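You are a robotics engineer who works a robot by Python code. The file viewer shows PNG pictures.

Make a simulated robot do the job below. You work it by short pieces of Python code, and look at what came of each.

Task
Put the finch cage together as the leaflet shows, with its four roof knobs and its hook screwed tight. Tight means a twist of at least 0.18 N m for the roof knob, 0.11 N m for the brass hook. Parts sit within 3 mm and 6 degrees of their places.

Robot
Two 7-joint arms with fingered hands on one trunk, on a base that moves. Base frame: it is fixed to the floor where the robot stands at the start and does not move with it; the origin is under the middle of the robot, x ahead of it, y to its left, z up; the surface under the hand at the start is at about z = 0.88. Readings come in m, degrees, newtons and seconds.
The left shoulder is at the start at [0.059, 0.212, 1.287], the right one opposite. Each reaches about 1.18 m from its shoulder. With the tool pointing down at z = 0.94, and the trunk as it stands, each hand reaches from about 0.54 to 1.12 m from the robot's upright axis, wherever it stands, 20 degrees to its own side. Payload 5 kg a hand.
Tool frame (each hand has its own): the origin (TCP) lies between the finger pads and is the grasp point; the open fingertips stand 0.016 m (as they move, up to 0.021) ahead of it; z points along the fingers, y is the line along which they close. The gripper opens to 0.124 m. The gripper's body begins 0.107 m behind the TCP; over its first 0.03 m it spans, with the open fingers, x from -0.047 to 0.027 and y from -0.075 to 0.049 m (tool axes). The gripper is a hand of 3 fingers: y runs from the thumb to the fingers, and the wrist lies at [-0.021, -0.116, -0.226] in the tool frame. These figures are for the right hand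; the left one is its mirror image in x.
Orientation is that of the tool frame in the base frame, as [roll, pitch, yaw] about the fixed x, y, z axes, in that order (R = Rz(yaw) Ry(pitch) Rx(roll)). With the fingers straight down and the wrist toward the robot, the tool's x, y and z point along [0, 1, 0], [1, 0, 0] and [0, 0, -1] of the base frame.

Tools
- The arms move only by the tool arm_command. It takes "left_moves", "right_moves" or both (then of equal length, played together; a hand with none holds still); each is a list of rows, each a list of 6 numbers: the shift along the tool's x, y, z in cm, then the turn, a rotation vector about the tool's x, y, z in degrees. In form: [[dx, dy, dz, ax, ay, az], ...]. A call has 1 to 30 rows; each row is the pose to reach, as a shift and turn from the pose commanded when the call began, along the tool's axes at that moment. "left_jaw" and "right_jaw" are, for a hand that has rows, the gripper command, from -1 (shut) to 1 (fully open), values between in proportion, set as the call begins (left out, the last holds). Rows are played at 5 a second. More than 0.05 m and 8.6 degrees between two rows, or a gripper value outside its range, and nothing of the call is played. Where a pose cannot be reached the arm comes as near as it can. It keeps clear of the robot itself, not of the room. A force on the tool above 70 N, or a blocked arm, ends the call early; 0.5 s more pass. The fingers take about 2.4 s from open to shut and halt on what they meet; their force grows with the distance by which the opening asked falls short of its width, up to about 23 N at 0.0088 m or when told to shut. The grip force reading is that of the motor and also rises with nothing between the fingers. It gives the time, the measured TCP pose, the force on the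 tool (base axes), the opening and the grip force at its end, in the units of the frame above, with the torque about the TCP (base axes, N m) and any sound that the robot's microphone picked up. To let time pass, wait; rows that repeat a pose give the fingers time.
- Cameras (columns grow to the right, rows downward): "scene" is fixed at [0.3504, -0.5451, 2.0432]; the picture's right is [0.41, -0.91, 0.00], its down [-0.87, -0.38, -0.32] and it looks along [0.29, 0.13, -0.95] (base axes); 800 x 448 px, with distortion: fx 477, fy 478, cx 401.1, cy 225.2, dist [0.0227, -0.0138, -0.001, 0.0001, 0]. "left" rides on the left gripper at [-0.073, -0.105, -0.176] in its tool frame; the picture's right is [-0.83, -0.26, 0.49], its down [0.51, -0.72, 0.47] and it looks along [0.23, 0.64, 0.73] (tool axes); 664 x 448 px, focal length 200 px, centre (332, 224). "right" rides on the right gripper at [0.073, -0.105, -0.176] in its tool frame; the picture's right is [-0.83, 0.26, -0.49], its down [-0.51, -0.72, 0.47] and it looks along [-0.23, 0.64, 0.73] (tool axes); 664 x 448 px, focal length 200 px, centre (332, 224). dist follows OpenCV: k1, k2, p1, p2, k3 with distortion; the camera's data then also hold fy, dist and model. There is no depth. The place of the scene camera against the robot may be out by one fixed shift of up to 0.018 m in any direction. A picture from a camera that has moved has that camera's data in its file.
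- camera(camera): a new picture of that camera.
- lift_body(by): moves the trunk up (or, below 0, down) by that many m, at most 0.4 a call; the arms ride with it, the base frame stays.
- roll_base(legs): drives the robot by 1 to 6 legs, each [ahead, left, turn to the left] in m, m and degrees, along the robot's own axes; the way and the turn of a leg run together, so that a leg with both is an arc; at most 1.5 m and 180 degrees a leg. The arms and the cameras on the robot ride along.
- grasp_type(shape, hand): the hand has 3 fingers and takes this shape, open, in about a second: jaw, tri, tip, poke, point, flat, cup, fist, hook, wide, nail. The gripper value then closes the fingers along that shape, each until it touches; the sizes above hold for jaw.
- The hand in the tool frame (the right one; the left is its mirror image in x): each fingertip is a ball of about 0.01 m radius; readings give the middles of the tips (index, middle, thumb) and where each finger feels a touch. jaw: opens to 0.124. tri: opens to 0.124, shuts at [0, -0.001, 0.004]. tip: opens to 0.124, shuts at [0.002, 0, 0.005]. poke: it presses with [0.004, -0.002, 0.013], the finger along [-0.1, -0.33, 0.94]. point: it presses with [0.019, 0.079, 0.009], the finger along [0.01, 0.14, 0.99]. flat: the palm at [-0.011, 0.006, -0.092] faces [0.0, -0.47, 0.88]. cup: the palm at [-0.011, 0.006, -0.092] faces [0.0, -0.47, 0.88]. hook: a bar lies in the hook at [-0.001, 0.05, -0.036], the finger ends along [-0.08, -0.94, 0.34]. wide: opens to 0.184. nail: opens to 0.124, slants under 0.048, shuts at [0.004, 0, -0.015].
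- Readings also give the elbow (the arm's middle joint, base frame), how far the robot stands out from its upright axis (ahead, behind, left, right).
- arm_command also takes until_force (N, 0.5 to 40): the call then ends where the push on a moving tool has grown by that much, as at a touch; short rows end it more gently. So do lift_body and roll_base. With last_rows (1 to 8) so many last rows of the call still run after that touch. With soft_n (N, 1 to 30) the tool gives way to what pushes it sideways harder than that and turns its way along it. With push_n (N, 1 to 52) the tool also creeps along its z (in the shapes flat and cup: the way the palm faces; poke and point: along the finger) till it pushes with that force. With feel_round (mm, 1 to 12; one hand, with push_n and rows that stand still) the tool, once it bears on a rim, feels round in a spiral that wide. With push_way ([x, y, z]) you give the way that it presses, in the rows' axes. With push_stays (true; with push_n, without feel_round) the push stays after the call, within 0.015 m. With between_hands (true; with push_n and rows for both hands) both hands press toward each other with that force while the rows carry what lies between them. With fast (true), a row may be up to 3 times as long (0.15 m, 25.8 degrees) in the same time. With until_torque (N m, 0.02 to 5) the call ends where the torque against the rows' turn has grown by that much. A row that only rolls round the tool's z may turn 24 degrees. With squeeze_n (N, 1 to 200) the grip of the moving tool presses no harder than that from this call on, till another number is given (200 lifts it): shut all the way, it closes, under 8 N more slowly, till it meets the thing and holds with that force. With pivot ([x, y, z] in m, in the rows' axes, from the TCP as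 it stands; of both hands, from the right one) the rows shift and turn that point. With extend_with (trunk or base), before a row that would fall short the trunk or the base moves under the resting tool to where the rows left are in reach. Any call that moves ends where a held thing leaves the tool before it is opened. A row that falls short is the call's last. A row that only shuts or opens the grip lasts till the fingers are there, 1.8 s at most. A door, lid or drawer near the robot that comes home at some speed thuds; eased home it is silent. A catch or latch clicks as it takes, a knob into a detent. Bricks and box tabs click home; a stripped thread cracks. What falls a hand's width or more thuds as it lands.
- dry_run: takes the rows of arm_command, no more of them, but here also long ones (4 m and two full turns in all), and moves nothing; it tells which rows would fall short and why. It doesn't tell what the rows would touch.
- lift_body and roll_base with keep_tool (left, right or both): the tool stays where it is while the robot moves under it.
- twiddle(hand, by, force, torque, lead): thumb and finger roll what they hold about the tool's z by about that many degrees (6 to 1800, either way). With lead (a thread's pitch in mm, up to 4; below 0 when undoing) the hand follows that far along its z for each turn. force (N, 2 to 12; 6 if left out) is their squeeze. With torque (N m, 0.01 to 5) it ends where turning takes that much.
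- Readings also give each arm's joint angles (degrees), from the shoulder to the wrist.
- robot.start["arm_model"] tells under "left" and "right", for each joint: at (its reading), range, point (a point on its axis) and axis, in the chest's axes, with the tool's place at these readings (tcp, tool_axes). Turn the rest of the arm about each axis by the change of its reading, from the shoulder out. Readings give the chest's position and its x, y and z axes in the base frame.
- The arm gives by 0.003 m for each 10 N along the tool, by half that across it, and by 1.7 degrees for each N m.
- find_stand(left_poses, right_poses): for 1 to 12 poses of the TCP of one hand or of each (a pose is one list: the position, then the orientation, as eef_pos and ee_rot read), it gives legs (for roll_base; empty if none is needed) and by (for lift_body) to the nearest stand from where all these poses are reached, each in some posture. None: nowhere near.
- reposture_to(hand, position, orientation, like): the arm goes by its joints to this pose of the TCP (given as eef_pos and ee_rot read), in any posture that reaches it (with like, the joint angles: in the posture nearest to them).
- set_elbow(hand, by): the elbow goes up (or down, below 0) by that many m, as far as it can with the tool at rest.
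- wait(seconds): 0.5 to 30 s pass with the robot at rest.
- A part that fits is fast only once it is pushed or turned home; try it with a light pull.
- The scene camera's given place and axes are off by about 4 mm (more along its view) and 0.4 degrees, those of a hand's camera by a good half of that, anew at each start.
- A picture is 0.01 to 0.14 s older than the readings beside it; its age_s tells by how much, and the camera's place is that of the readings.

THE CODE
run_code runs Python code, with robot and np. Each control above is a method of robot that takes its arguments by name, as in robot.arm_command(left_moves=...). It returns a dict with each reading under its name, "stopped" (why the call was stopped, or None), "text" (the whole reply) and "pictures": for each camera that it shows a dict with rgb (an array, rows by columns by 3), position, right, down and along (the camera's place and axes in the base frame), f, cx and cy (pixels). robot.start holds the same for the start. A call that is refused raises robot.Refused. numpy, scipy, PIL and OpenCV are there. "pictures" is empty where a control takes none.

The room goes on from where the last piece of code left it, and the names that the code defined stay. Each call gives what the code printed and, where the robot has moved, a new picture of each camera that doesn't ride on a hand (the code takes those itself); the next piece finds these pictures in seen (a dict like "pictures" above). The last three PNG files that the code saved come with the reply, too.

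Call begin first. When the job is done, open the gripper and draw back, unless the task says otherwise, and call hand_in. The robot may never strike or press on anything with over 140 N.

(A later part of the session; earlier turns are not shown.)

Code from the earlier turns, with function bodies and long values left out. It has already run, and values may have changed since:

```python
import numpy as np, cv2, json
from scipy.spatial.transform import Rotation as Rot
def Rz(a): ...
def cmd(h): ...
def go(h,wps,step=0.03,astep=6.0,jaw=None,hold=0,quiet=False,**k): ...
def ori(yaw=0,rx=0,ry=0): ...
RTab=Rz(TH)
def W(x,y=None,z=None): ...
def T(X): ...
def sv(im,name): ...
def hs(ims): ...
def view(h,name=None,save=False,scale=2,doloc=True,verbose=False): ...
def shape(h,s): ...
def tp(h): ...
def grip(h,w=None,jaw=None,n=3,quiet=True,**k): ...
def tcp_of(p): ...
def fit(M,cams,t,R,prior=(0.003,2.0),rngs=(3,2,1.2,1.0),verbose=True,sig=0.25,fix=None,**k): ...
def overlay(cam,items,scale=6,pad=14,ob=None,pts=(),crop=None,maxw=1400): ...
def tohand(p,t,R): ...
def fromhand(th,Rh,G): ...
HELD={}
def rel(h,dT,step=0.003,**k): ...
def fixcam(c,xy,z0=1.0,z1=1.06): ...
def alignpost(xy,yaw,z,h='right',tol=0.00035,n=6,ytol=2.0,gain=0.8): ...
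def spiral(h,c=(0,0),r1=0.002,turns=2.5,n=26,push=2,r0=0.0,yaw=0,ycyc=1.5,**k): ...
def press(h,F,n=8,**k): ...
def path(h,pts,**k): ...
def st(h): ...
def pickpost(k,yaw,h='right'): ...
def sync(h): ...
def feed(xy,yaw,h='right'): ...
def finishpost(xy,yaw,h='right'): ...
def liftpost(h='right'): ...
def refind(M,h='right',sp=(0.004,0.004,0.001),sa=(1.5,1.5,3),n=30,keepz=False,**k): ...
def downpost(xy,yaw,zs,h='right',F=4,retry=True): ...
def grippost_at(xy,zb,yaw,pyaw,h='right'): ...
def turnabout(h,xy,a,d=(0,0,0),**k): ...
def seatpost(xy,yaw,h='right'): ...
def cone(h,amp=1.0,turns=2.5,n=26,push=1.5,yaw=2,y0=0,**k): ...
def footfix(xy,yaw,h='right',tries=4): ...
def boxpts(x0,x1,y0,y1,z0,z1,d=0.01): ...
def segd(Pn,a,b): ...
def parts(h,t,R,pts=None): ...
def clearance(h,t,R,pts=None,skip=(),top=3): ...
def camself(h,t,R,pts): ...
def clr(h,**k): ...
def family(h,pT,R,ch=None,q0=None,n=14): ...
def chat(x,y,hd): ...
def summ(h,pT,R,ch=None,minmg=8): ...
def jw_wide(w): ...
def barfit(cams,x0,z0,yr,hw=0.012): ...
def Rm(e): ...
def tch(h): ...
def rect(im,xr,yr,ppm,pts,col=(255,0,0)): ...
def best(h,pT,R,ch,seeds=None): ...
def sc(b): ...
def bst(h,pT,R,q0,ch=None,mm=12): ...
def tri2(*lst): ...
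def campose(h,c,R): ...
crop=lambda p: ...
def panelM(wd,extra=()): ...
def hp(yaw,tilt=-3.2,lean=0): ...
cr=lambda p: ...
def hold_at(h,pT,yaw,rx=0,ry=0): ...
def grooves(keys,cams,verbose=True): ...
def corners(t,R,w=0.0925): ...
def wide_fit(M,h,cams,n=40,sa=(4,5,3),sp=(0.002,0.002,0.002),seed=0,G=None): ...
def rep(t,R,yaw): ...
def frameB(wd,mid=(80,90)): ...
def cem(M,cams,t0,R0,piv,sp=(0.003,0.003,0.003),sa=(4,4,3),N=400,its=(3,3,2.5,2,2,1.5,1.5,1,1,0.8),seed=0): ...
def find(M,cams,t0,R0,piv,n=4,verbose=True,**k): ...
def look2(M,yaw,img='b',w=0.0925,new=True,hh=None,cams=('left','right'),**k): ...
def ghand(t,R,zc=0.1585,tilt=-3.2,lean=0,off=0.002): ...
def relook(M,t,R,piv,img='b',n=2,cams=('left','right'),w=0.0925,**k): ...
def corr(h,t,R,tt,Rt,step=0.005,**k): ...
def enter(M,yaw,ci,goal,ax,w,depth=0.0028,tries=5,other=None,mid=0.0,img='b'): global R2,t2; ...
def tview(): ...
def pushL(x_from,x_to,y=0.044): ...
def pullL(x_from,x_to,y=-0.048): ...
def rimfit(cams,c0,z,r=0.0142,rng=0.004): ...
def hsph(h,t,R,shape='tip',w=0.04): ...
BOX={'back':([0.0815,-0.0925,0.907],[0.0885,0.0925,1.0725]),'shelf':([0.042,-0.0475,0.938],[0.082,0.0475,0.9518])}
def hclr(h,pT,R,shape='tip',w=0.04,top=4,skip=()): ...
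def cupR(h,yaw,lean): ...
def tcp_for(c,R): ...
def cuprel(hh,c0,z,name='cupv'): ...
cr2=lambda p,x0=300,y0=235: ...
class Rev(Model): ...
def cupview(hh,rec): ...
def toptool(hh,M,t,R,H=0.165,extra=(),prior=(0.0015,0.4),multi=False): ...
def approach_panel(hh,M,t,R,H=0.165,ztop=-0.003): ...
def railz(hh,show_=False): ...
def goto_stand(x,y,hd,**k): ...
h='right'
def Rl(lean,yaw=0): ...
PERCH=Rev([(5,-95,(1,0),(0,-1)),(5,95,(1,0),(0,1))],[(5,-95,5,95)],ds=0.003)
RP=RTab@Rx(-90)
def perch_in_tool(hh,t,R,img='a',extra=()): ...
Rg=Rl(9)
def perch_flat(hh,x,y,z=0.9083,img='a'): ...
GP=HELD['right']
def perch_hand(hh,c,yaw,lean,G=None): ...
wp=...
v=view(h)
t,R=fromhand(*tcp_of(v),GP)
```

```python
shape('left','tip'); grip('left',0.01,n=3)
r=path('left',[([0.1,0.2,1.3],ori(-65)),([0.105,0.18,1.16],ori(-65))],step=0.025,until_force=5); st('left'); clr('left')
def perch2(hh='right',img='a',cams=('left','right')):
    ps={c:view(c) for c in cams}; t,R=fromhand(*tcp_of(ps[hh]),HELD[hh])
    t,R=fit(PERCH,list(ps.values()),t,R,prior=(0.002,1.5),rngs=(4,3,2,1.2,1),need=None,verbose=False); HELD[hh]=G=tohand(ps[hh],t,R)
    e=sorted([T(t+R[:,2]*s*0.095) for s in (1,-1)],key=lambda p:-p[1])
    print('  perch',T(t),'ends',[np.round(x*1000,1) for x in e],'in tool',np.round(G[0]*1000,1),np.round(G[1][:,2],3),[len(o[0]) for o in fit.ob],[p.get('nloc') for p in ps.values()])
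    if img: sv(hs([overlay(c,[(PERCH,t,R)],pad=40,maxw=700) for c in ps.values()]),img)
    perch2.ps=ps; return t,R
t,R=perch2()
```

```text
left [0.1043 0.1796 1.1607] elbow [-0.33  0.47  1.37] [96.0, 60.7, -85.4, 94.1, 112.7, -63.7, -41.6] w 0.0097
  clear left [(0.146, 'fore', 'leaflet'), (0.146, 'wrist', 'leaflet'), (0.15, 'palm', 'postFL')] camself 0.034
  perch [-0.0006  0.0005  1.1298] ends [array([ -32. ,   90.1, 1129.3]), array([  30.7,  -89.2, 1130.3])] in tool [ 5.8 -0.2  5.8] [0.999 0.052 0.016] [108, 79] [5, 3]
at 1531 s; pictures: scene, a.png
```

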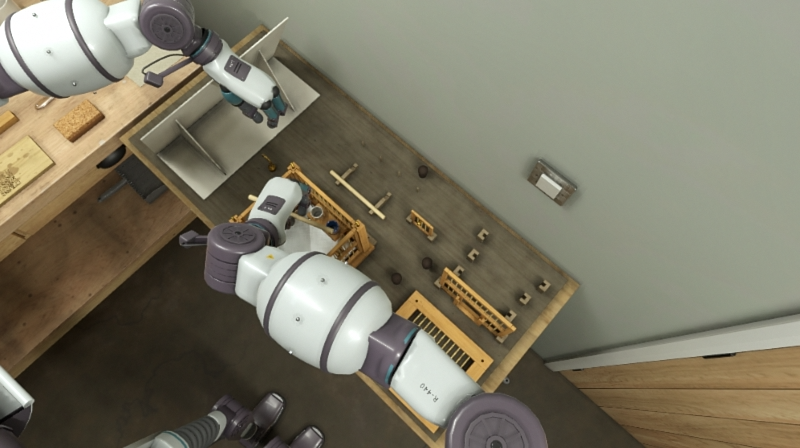

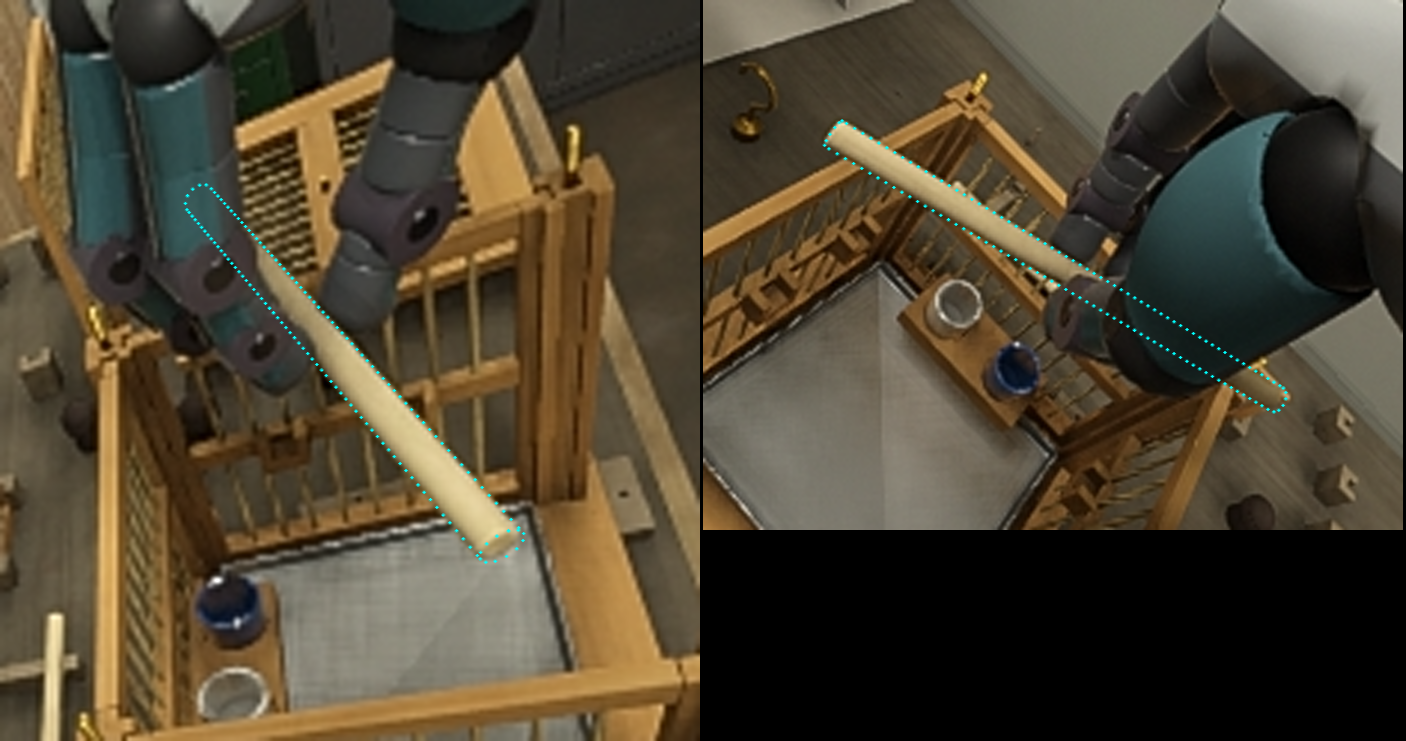

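```python
r=path(h,[perch_hand(h,[0,0,1.09],22,-8),perch_hand(h,[0,0,1.033],22,-8)],step=0.008,until_force=2.5); tch(h); clr(h)
t,R=perch2(img=None)
if not r['stopped']:
    r=path(h,[perch_hand(h,[0.008,0,1.028],8,-20)],step=0.005,astep=2,until_force=2.5); clr(h)
    t,R=perch2()
```

```text
w 0.0047 F 5.9 tips [[0.0091, 0.0132, 0.005], [-0.0169, 0.0123, 0.0046], [0.0005, -0.0143, 0.004]] touch [[0.0089, 0.0051, 0.0057], [-0.0143, 0.0038, 0.0062], [0.0012, -0.0048, 0.0048]] force [0.01, -0.19, -0.03] [0.01, 0.0, 0.01]
  clear right [(0.063, 'wrist', 'postNR'), (0.067, 'palm', 'backc'), (0.071, 'palm', 'postNR')] camself 0.161
  perch [ 0.0007 -0.001   1.0334] ends [array([ -37.3,   86. , 1035.6]), array([  38.7,  -88.1, 1031.1])] in tool [ 5.1 -0.1  6.4] [ 0.999  0.031 -0.011] [100, 84] [5, 5]
  clear right [(0.056, 'wrist', 'postNR'), (0.061, 'palm', 'postNR'), (0.077, 'palm', 'backc')] camself 0.157
  perch [0.0071 0.0002 1.0281] ends [array([  -6.4,   94.2, 1028.4]), array([  20.6,  -93.8, 1027.9])] in tool [ 5.8 -0.   6.6] [ 0.999  0.031 -0.013] [102, 92] [6, 3]
at 1538 s; pictures: scene, a.png
```

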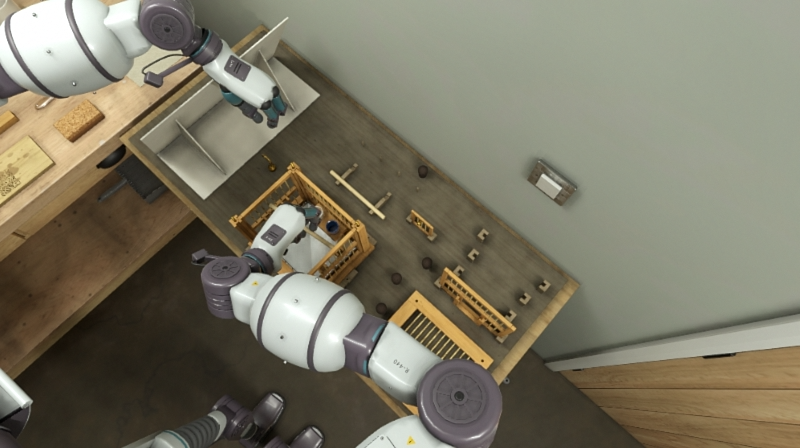

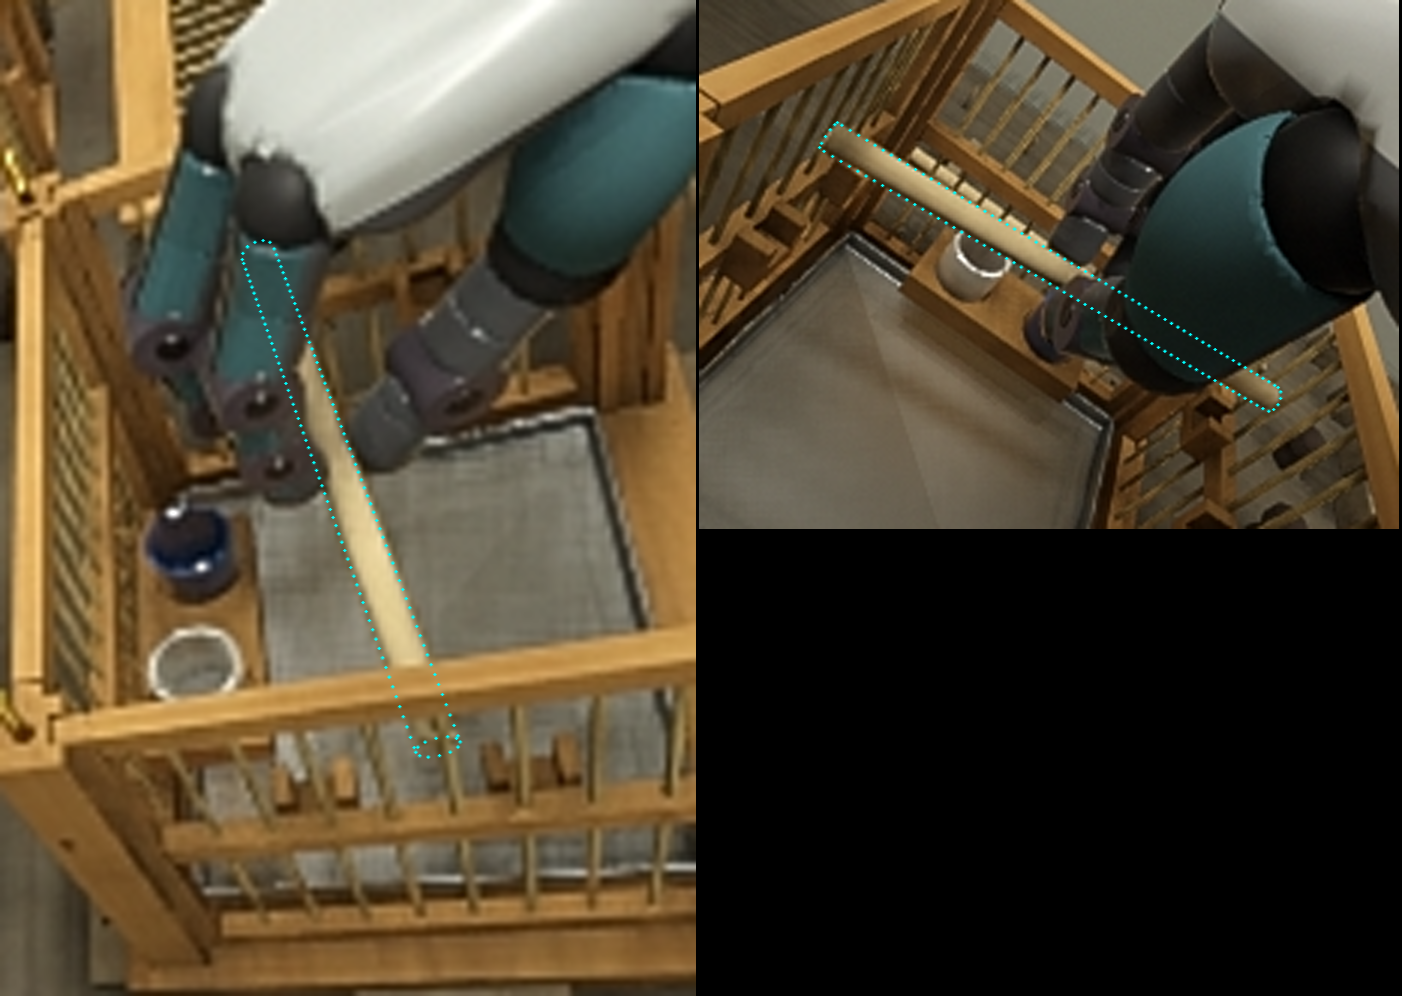

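```python
def perch_corr(t,R,c,yaw=0,**k):
    ax=R[:,2]; want=RTab@Rz(yaw)@[0,1,0]; ax=ax*np.sign(ax@want); D=Rot.from_rotvec(np.cross(ax,want)).as_matrix()
    return corr(h,t,R,W(c),D@R,**k)
r=path(h,[perch_hand(h,[0.026,0,1.013],0,-26)],step=0.004,astep=2,until_force=2.5); clr(h)
t,R=perch2(img=None)
r=perch_corr(t,R,[0.026,-0.0003,1.0095],step=0.002,until_force=2.5)
t,R=perch2(); tch(h)
```

```text
clear right [(0.049, 'wrist', 'postNR'), (0.058, 'palm', 'postNR'), (0.059, 'cam', 'postNL')] camself 0.152
  perch [ 0.0258 -0.0018  1.0134] ends [array([  25.2,   93.2, 1013.7]), array([  26.4,  -96.8, 1013.2])] in tool [5.3 0.1 6.4] [ 0.999  0.028 -0.017] [104, 91] [6, 2]
  perch [ 0.0263 -0.0005  1.0088] ends [array([  25.1,   94.5, 1009.3]), array([  27.4,  -95.4, 1008.3])] in tool [5.  0.4 7.1] [ 0.999  0.024 -0.023] [109, 91] [6, 2]
  w 0.0047 F 6.1 tips [[0.0091, 0.0132, 0.005], [-0.0169, 0.0123, 0.0046], [0.0005, -0.0143, 0.004]] touch [[0.009, 0.0049, 0.0064], [-0.0152, 0.0038, 0.006], [0.001, -0.0053, 0.0053]] force [0.22, 0.24, -0.51] [-0.01, 0.03, 0.04]
at 1542 s; pictures: scene, a.png
```

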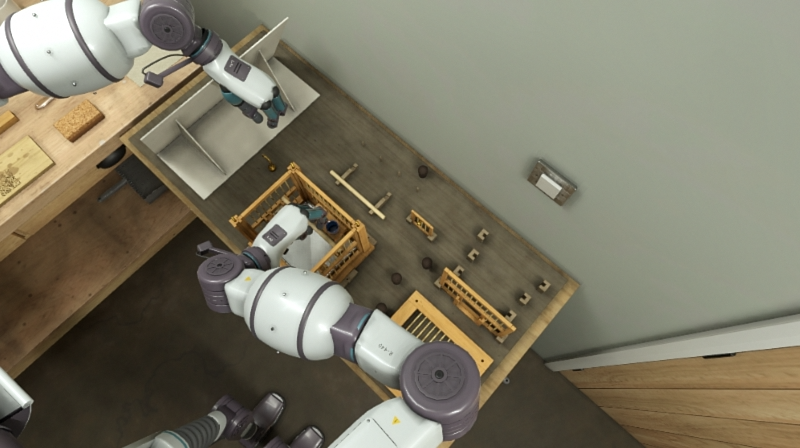

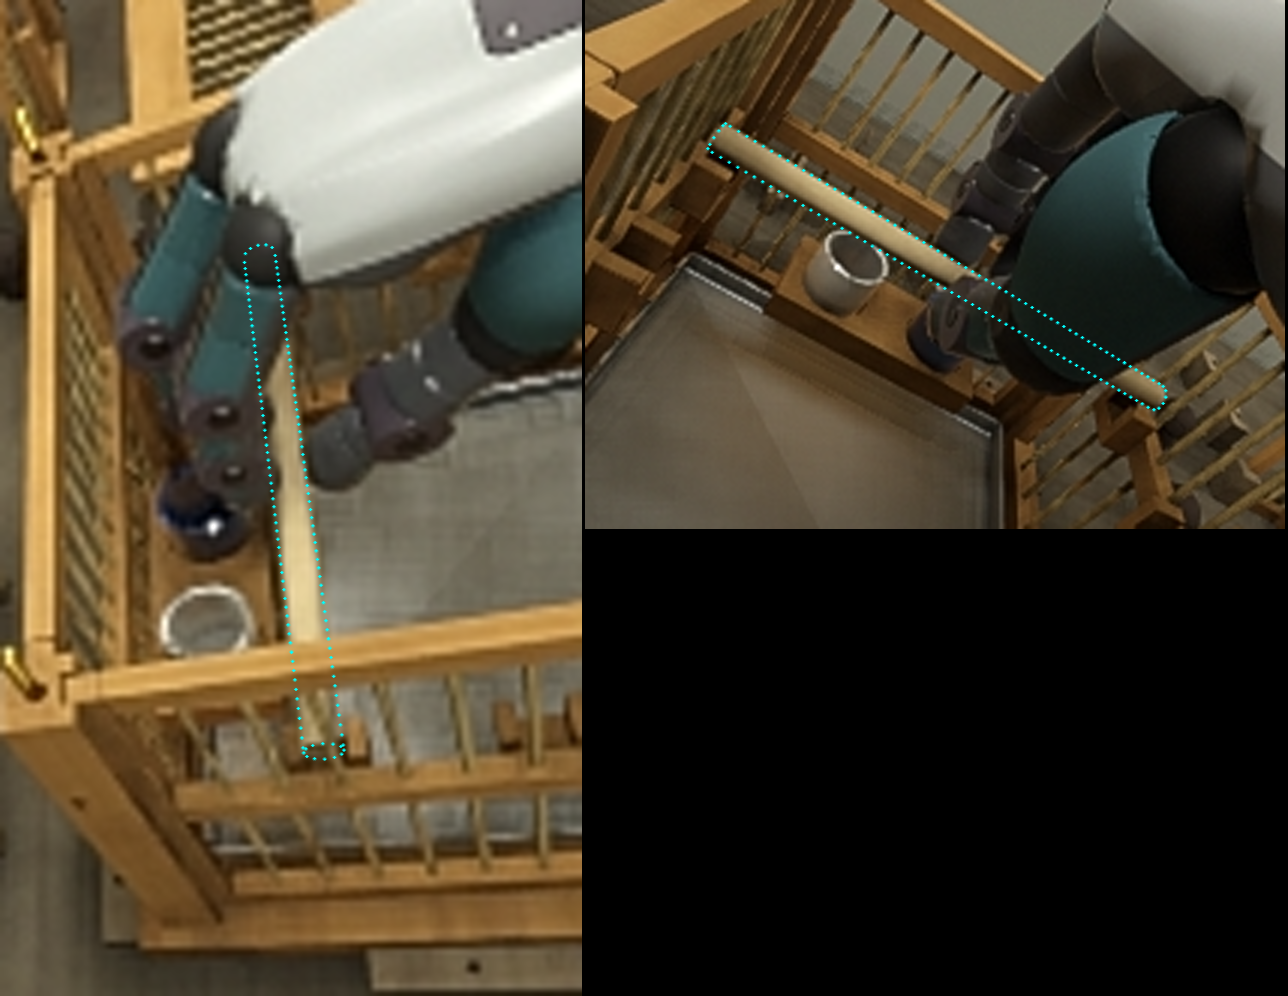

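```python
r=perch_corr(t,R,[0.026,-0.0002,1.003],step=0.0015,until_force=2)
t,R=perch2(img=None)
if not r['stopped']:
    r=perch_corr(t,R,[0.026,-0.0002,0.9955],step=0.001,until_force=2)
t,R=perch2(); tch(h)
```

```text
perch [0.0256 0.0008 1.0044] ends [array([  24.5,   95.7, 1006. ]), array([  26.7,  -94.2, 1002.9])] in tool [ 7.1 -1.   4.7] [ 0.998  0.003 -0.051] [105, 93] [7, 2]
t=1545.5 stop=stopped in row 9 (right hand): the force on the tool changed by as much as was asked; the commanded pose now lies on the row's line, as far along as the tool got pos=[0.5692, -0.212, 1.0035] rot=[153.8, 2.5, 71.3] F=[-0.4, -0.1, 1.5] T=[0.01, -0.02, 0.02] w=0.0048 gf=5.9
   > right_touch: [[0.0091, 0.0054, 0.0058], [-0.0142, 0.0044, 0.0055], [0.0014, -0.0055, 0.0052]]
   > right joints allow a turn about the tool's z of: [50.0, -110.0]
   > stopped in row 9 (right hand): the force on the tool changed by as much as was asked; the commanded pose now lies on the row's line, as far along as the tool got
   err [-0.6 -0.4  3. ] [ 0.27 -0.32  0.26]
  perch [ 0.026  -0.0006  0.9971] ends [array([ 24.6,  94.3, 998.4]), array([ 27.4, -95.6, 995.7])] in tool [ 6.5 -0.3  5.7] [ 0.998  0.005 -0.061] [98, 83] [7, 3]
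  w 0.0048 F 5.9 tips [[0.0088, 0.0116, 0.0052], [-0.0169, 0.0123, 0.0046], [0.0005, -0.0143, 0.004]] touch [[0.0091, 0.0054, 0.0058], [-0.0142, 0.0044, 0.0055], [0.0014, -0.0055, 0.0052]] force None [0.01, -0.02, 0.02]
at 1546 s; pictures: scene, a.png
```

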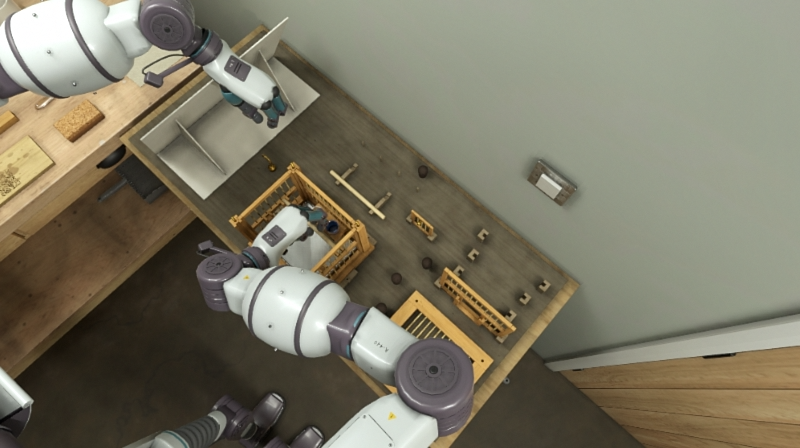

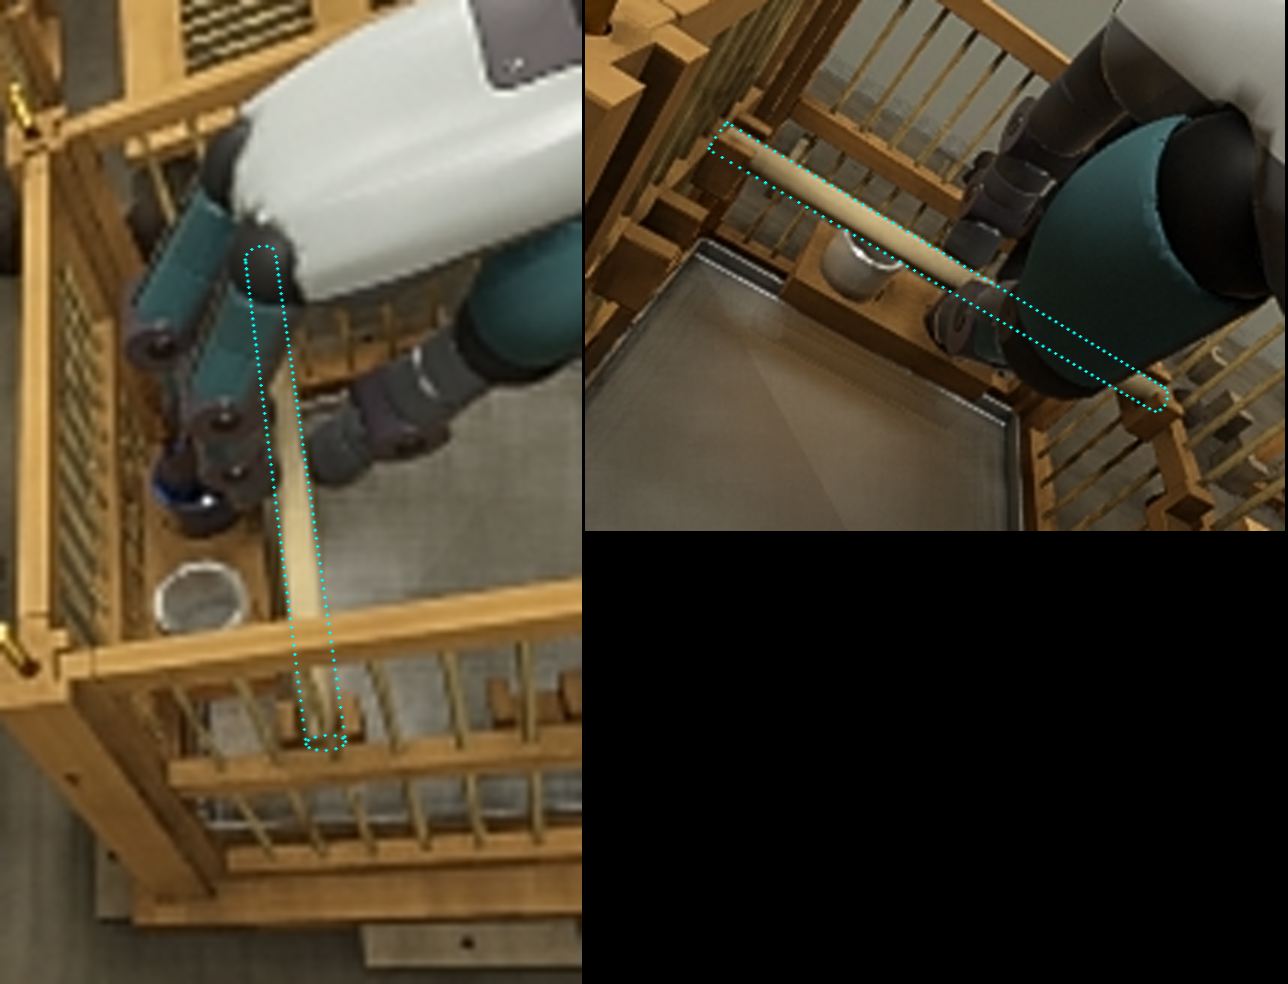

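```python
sync(h); grip(h,0.02,n=5); tch(h)
tc,Rc=cmd(h); r=go(h,[(tc-Rc[:,2]*0.03,Rc)],step=0.005,hold=2,quiet=True,until_force=3)
r=path(h,[([-0.01,-0.005,1.07],Rl(-12))],step=0.015,astep=4); clr(h)
ps={c:view(c) for c in ('left','right')}
t,R=fit(PERCH,list(ps.values()),W(0.026,0,0.995),RP,prior=(0.002,1.),need=None); print([T(t+R[:,2]*s*0.095) for s in (1,-1)])
sv(hs([overlay(c,[(PERCH,t,R)],pad=40,maxw=700) for c in ps.values()]),'a')
```

```text
w 0.0174 F 0.0 tips [[0.0089, 0.0189, 0.0051], [-0.0155, 0.0196, 0.0049], [0.001, -0.0206, 0.0041]] touch None force [-0.19, 0.03, 0.19] [0.0, 0.0, 0.0]
  clear right [(0.102, 'palm', 'postNR'), (0.103, 'palm', 'backc'), (0.104, 'palm', 'sideR')] camself 0.152
  fit n [111, 91] med 0.22 d [-0.6 -3.3 -0.2] [0.2  0.02 0.08] sd [0.11 0.21 0.2 ] [0.21 0.13 1.01]
[array([0.0254, 0.0948, 0.9986]), array([ 0.0254, -0.0952,  0.998 ])]
at 1551 s; pictures: scene, a.png
```

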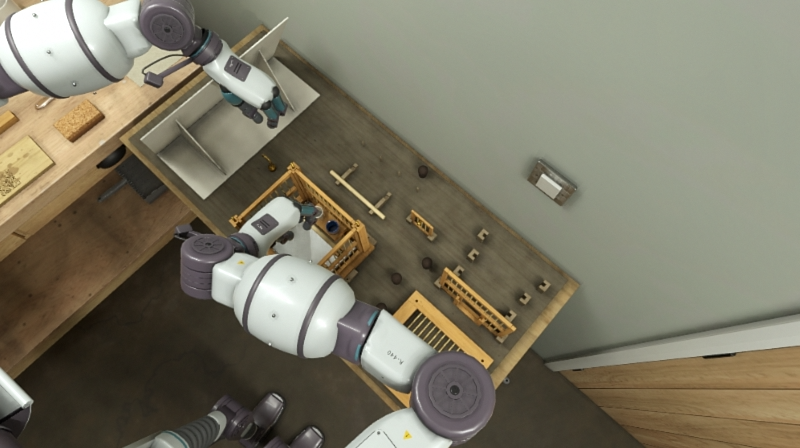

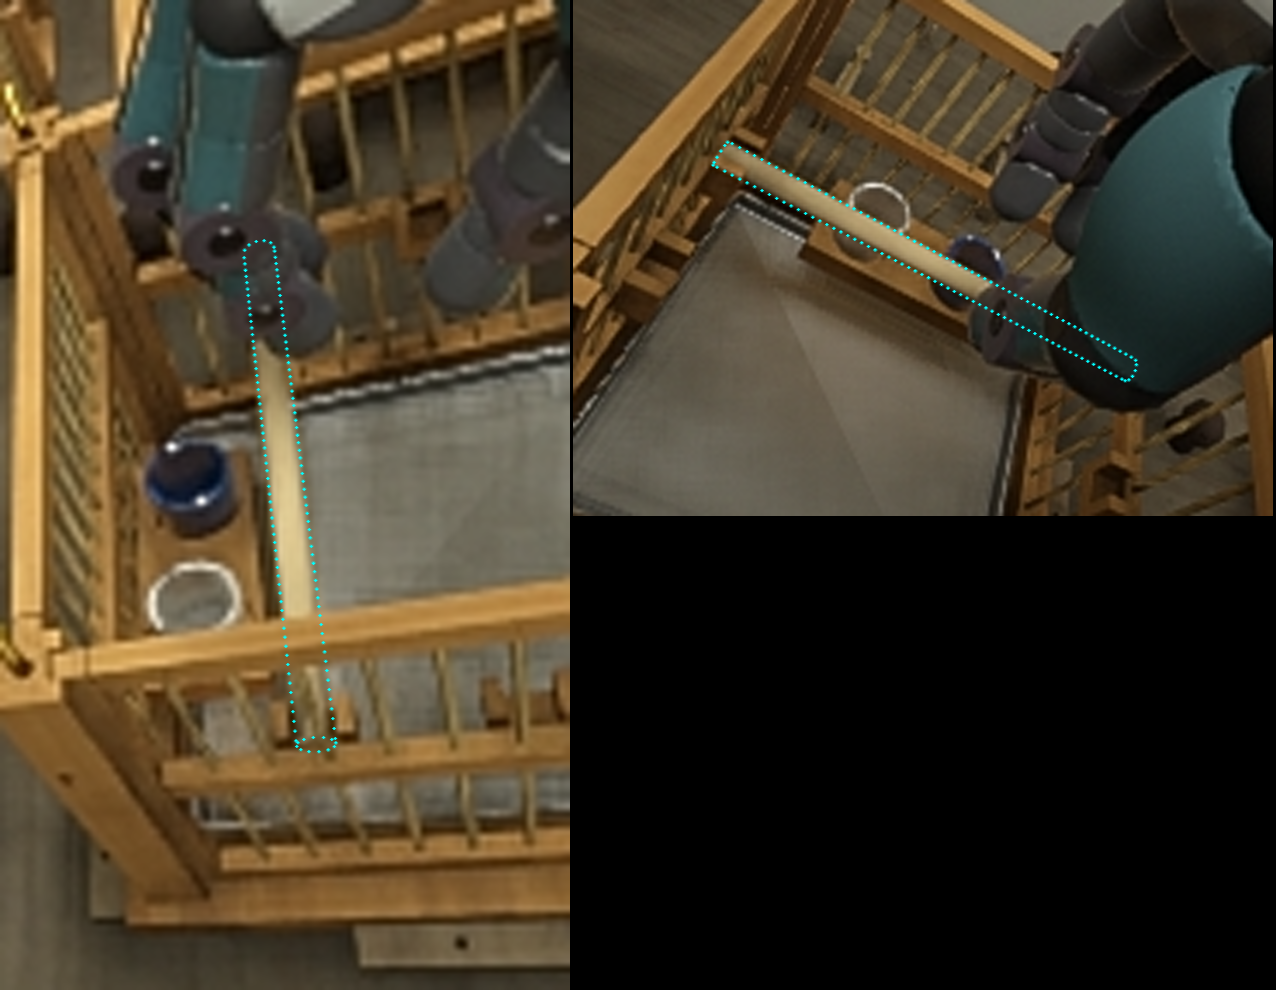

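```python
LOBS=(tp('left').copy(),ori(-65))
r=path('left',[([0.06,0.27,1.3],ori(-60))]); clr('left')
Rg=Rl(17); pT=tcp_for([0.1725,-0.002,0.9083+0.002],Rg); print(pT,hclr('right',pT,Rg,'jaw',0.018,top=3))
r=path(h,[([0,-0.005,1.16],Rl(0)),([0.19,-0.005,1.16],Rl(10)),([0.185,-0.002,1.0],Rg)],step=0.025); clr(h)
grip(h,0.017,n=3)
r=path(h,[(pT+[0.004,0,0.025],Rg)],step=0.01,until_force=4,hold=3); st(h); clr(h)
d=perch_flat(h,0.1725,0.0096)
```

```text
clear left [(0.227, 'palm', 'leaflet'), (0.257, 'fore', 'leaflet'), (np.float64(0.265), 'palm', 'wall')] camself 0.02
[ 0.1737 -0.002   0.9141] [(0.0241, 'cam', 'rodFL'), (0.0281, 'wrist', 'back'), (0.0329, 'cam', 'FL')]
  clear right [(0.091, 'cam', 'postFL'), (0.091, 'wrist', 'backc'), (0.093, 'palm', 'backc')] camself 0.151
right [ 0.1768 -0.0038  0.9388] elbow [-0.07 -0.42  1.24] [81.1, 14.4, -87.6, 76.7, 55.6, -77.6, 70.9] w 0.0162
  clear right [(0.035, 'wrist', 'backc'), (0.037, 'cam', 'postFL'), (0.048, 'palm', 'backc')] camself 0.153
  perch [0.1725 0.0094 0.9083] [ 0.  1. -0.] tcp cam [ 0.1755 -0.004   0.938 ] read [ 0.1768 -0.0038  0.9388] in tool [ 0.   5.9 29.3] 13.4
at 1561 s; pictures: scene, a.png
```

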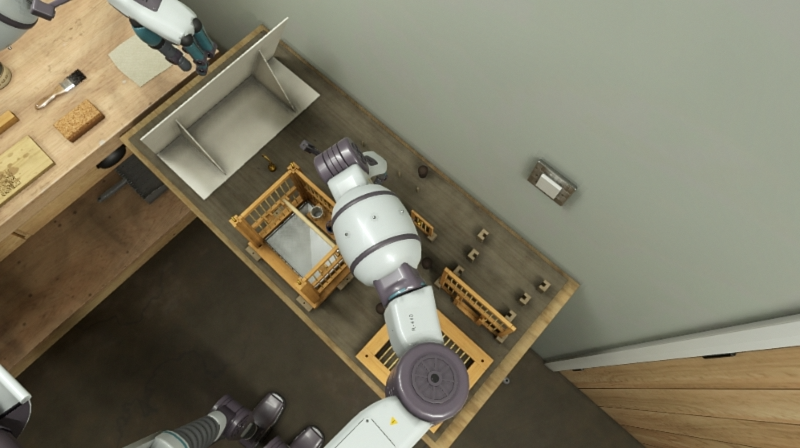

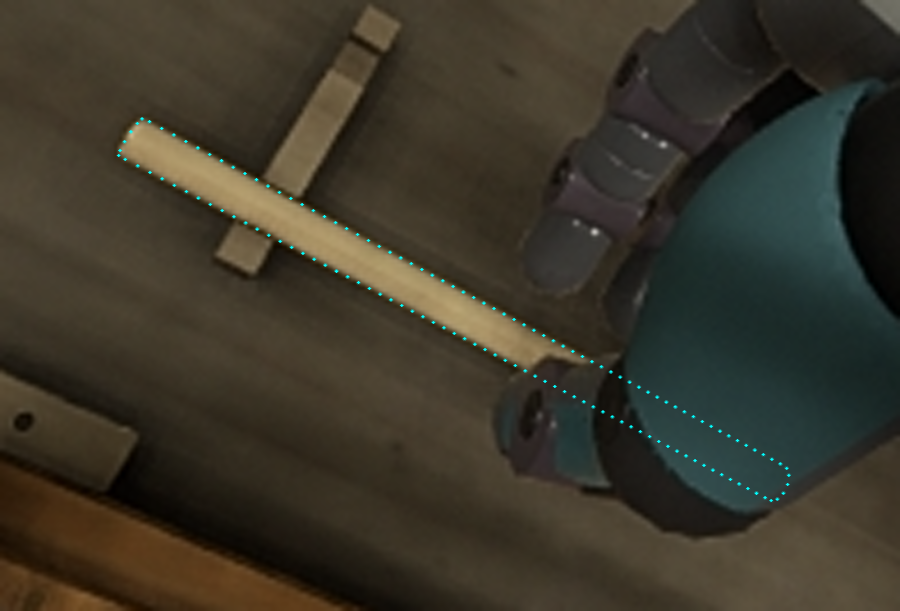

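```python
tc,Rc=cmd(h); p1=tc+Rc@[0,0.0064,0.004]
r=go(h,[(p1,Rc),(p1+Rc@[0,0,0.017],Rc)],step=0.002,hold=3,quiet=True,until_force=2.5); st(h); clr(h)
d=perch_flat(h,0.1725,0.0096); tch(h)
```

```text
right [ 0.1778 -0.0022  0.9172] elbow [-0.07 -0.41  1.23] [79.7, 13.8, -87.8, 75.2, 54.5, -76.4, 70.6] w 0.0162
  clear right [(0.021, 'wrist', 'backc'), (0.025, 'cam', 'postFL'), (0.032, 'fore1', 'postFR')] camself 0.153
  perch [0.1726 0.0093 0.9083] [-0.003  1.    -0.   ] tcp cam [ 0.1768 -0.0025  0.9175] read [ 0.1778 -0.0022  0.9172] in tool [ 0.  -1.2 10. ] 11.8
  w 0.0162 F 0.0 tips [[0.0089, 0.0189, 0.0051], [-0.0156, 0.0184, 0.0052], [-0.0007, -0.0201, 0.0042]] touch None force [-0.34, -0.08, -0.05] [0.01, 0.01, 0.02]
at 1565 s; pictures: scene, a.png
```

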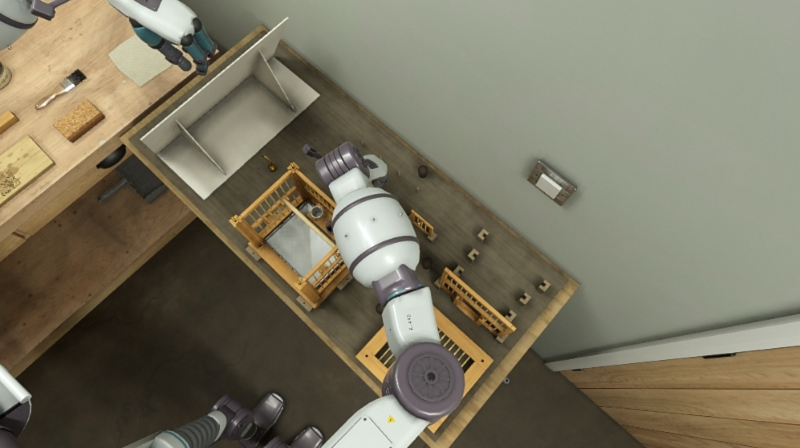

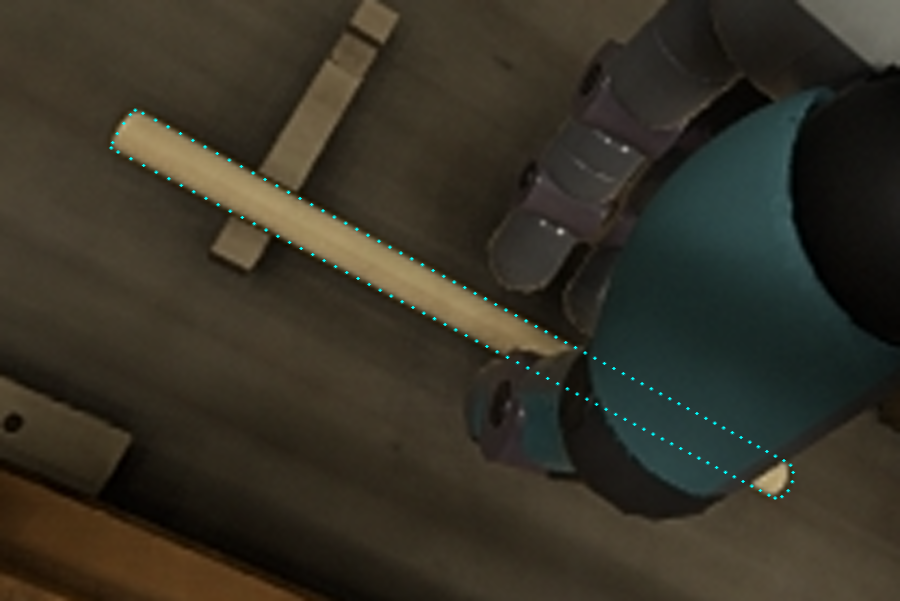

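```python
tc,Rc=cmd(h)
r=go(h,[(tc+Rc@[0,-0.0008,0.0045],Rc)],step=0.0008,hold=3,quiet=True,until_force=2); st(h)
if r['stopped']: sync(h)
d=perch_flat(h,0.1725,0.0096); tch(h)
```

```text
right [ 0.175  -0.0022  0.9129] elbow [-0.07 -0.41  1.22] [79.4, 13.9, -87.9, 75.4, 54.2, -76.2, 70.9] w 0.0159
  perch [0.1725 0.0093 0.9083] [-0.002  1.    -0.   ] tcp cam [ 0.1746 -0.0028  0.9136] read [ 0.175  -0.0022  0.9129] in tool [ 0.  -0.3  5.7] 12.1
  w 0.0159 F 0.0 tips [[0.0074, 0.0183, 0.0046], [-0.0156, 0.0184, 0.0052], [-0.0007, -0.0201, 0.0042]] touch [[0.013, 0.0195, 0.0157], None, None] force [0.14, 0.26, 0.96] [0.01, -0.04, 0.04]
at 1567 s; pictures: scene, a.png
```

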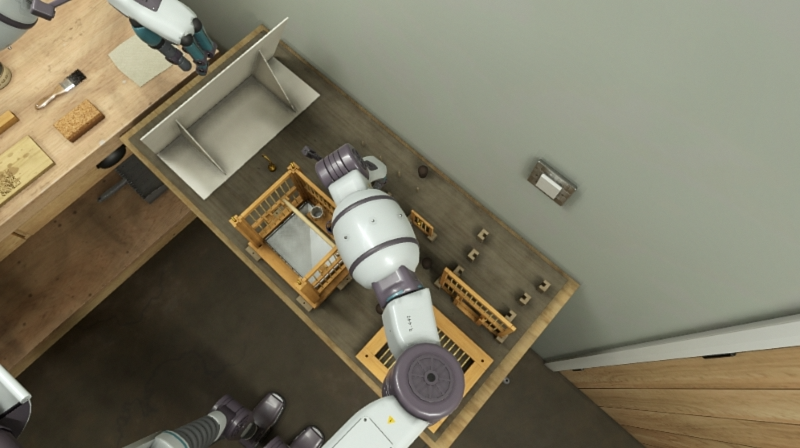

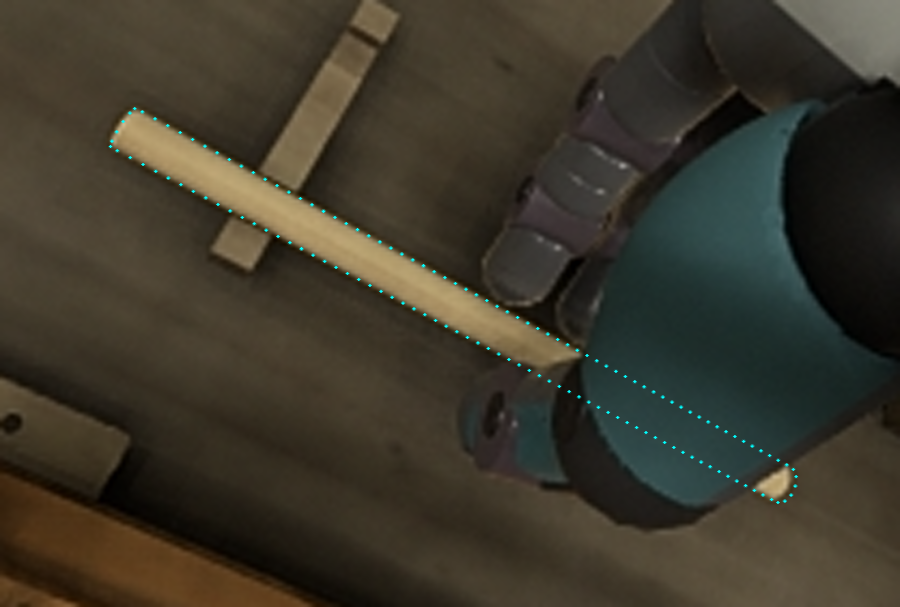

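```python
grip(h,jaw=-1,n=7,squeeze_n=6); tch(h)
d=perch_flat(h,0.1725,0.0096,img=None)
r=rel(h,(0,0,0.008),step=0.002,hold=3,quiet=True); tch(h)
d=perch_flat(h,0.1725,0.0096,z=0.9163)
```

```text
w 0.0056 F 6.2 tips [[0.0094, 0.0124, 0.0047], [-0.015, 0.0117, 0.005], [0.001, -0.0134, 0.0039]] touch [[0.0096, 0.0053, 0.0051], [-0.0148, 0.0037, 0.0046], [0.0014, -0.0051, 0.0048]] force [0.19, -0.12, 0.39] [0.0, 0.01, 0.05]
  perch [0.1726 0.0097 0.9083] [ 0.011  1.    -0.   ] tcp cam [ 0.1745 -0.003   0.9135] read [ 0.1749 -0.0024  0.9127] in tool [ 0.  -0.4  5.6] 12.8
  w 0.0056 F 5.6 tips [[0.0094, 0.0124, 0.0047], [-0.015, 0.0117, 0.005], [0.001, -0.0134, 0.0039]] touch [[0.0087, 0.0054, 0.0045], [-0.0153, 0.0044, 0.0054], [0.0011, -0.0051, 0.0054]] force [-0.17, -0.1, -0.04] [-0.01, -0.03, -0.01]
  perch [0.1726 0.0098 0.9163] [ 0.029  1.    -0.   ] tcp cam [ 0.1745 -0.0031  0.9198] read [ 0.1759 -0.0029  0.9207] in tool [ 0.  -1.2  4. ] 12.9
at 1570 s; pictures: scene, a.png
```

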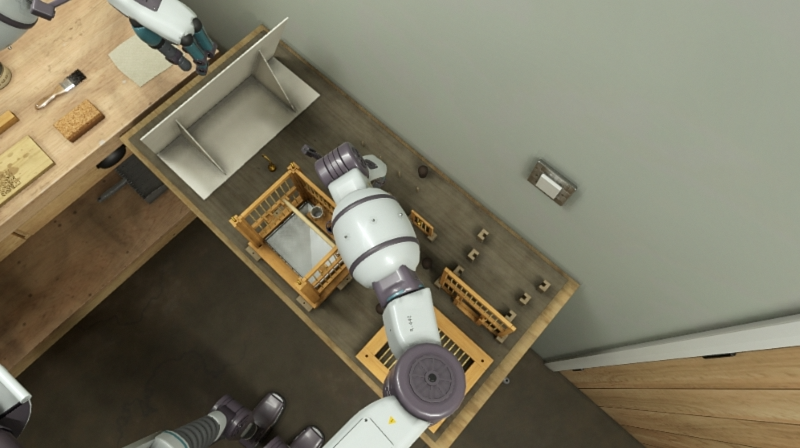

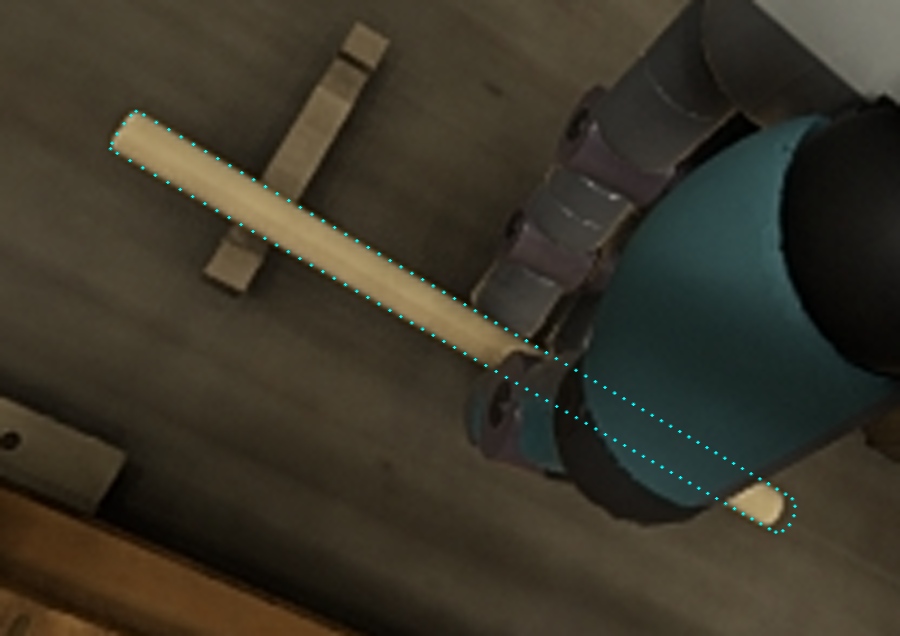

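```python
HELD[h]=(np.array([0.0128,-0.0002,0.0052]),HELD[h][1])
r=path(h,[([0.19,-0.002,0.97],Rg),([0.2,-0.002,1.15],Rl(8))],step=0.015); tch(h)
w0=perch_hand(h,[-0.015,0,1.13],22,-5)
r=path(h,[([0.1,-0.008,1.16],Rl(0,10)),w0],step=0.015,astep=3); tch(h); st(h); clr(h)
r=path('left',[([0.1,0.2,1.22],ori(-65)),([0.09,0.175,1.16],ori(-65))],step=0.025,until_force=5); clr('left')
t,R=perch2()
BOX['perchB']=([0.021,-0.095,0.991],[0.031,0.095,1.002])
for a in [([-0.015,0,1.033],22,-5),([-0.026,0,1.013],0,-8),([-0.026,0,0.996],0,-8)]:
    p,R_=perch_hand(h,*a); print(p,hclr(h,p,R_,'jaw',0.02,top=3),summ(h,p,R_))
```

```text
w 0.0054 F 6.1 tips [[0.0096, 0.0136, 0.0053], [-0.015, 0.0117, 0.005], [0.001, -0.0134, 0.0039]] touch [[0.0091, 0.0048, 0.005], [-0.0141, 0.0041, 0.0052], [0.0016, -0.0055, 0.0069]] force [-0.2, -0.68, 0.28] [-0.01, 0.04, 0.0]
  w 0.0048 F 6.1 tips [[0.0096, 0.0136, 0.0053], [-0.015, 0.0117, 0.005], [0.001, -0.0134, 0.0039]] touch [[0.0092, 0.0045, 0.0052], [-0.0151, 0.0042, 0.0053], [0.0017, -0.0057, 0.0059]] force [-0.49, -0.13, -0.44] [0.02, 0.04, 0.02]
right [-0.0108 -0.0101  1.1348] elbow [-0.07 -0.52  1.33] [91.6, 26.9, -86.8, 124.3, 44.4, -86.2, 78.9] w 0.0048
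  clear right [(0.151, 'palm', 'backc'), (0.155, 'palm', 'postFR'), (0.156, 'palm', 'postNR')] camself 0.155
  clear left [(0.144, 'fore', 'leaflet'), (0.145, 'palm', 'postFL'), (0.146, 'wrist', 'leaflet')] camself 0.036
  perch [-0.0147  0.001   1.1299] ends [array([ -48.9,   89.7, 1128.9]), array([  19.4,  -87.6, 1130.8])] in tool [13.1  0.   6. ] [ 0.999  0.035 -0.004] [107, 77] [5, 3]
[-0.0102 -0.0121  1.0391] [(0.024, 'middle', 'perchB'), (0.0268, 'index', 'perchB'), (0.0294, 'middle', 'back')] elbow z 1.06..1.57 best (1.12, 21, 4, (0.07, 'wrist', 'postNR'), 0.142)
[-0.0264 -0.013   1.019 ] [(0.0193, 'middle', 'perchB'), (0.0207, 'index', 'perchB'), (0.0484, 'middle', 'back')] elbow z 1.17..1.56 best (1.41, 21, 4, (0.062, 'palm', 'postNR'), 0.157)
[-0.0264 -0.013   1.002 ] [(0.0084, 'middle', 'perchB'), (0.0104, 'index', 'perchB'), (0.0484, 'middle', 'back')] elbow z 1.08..1.53 best (1.38, 22, 4, (0.054, 'palm', 'postNR'), 0.157)
at 1586 s; pictures: scene, a.png
```

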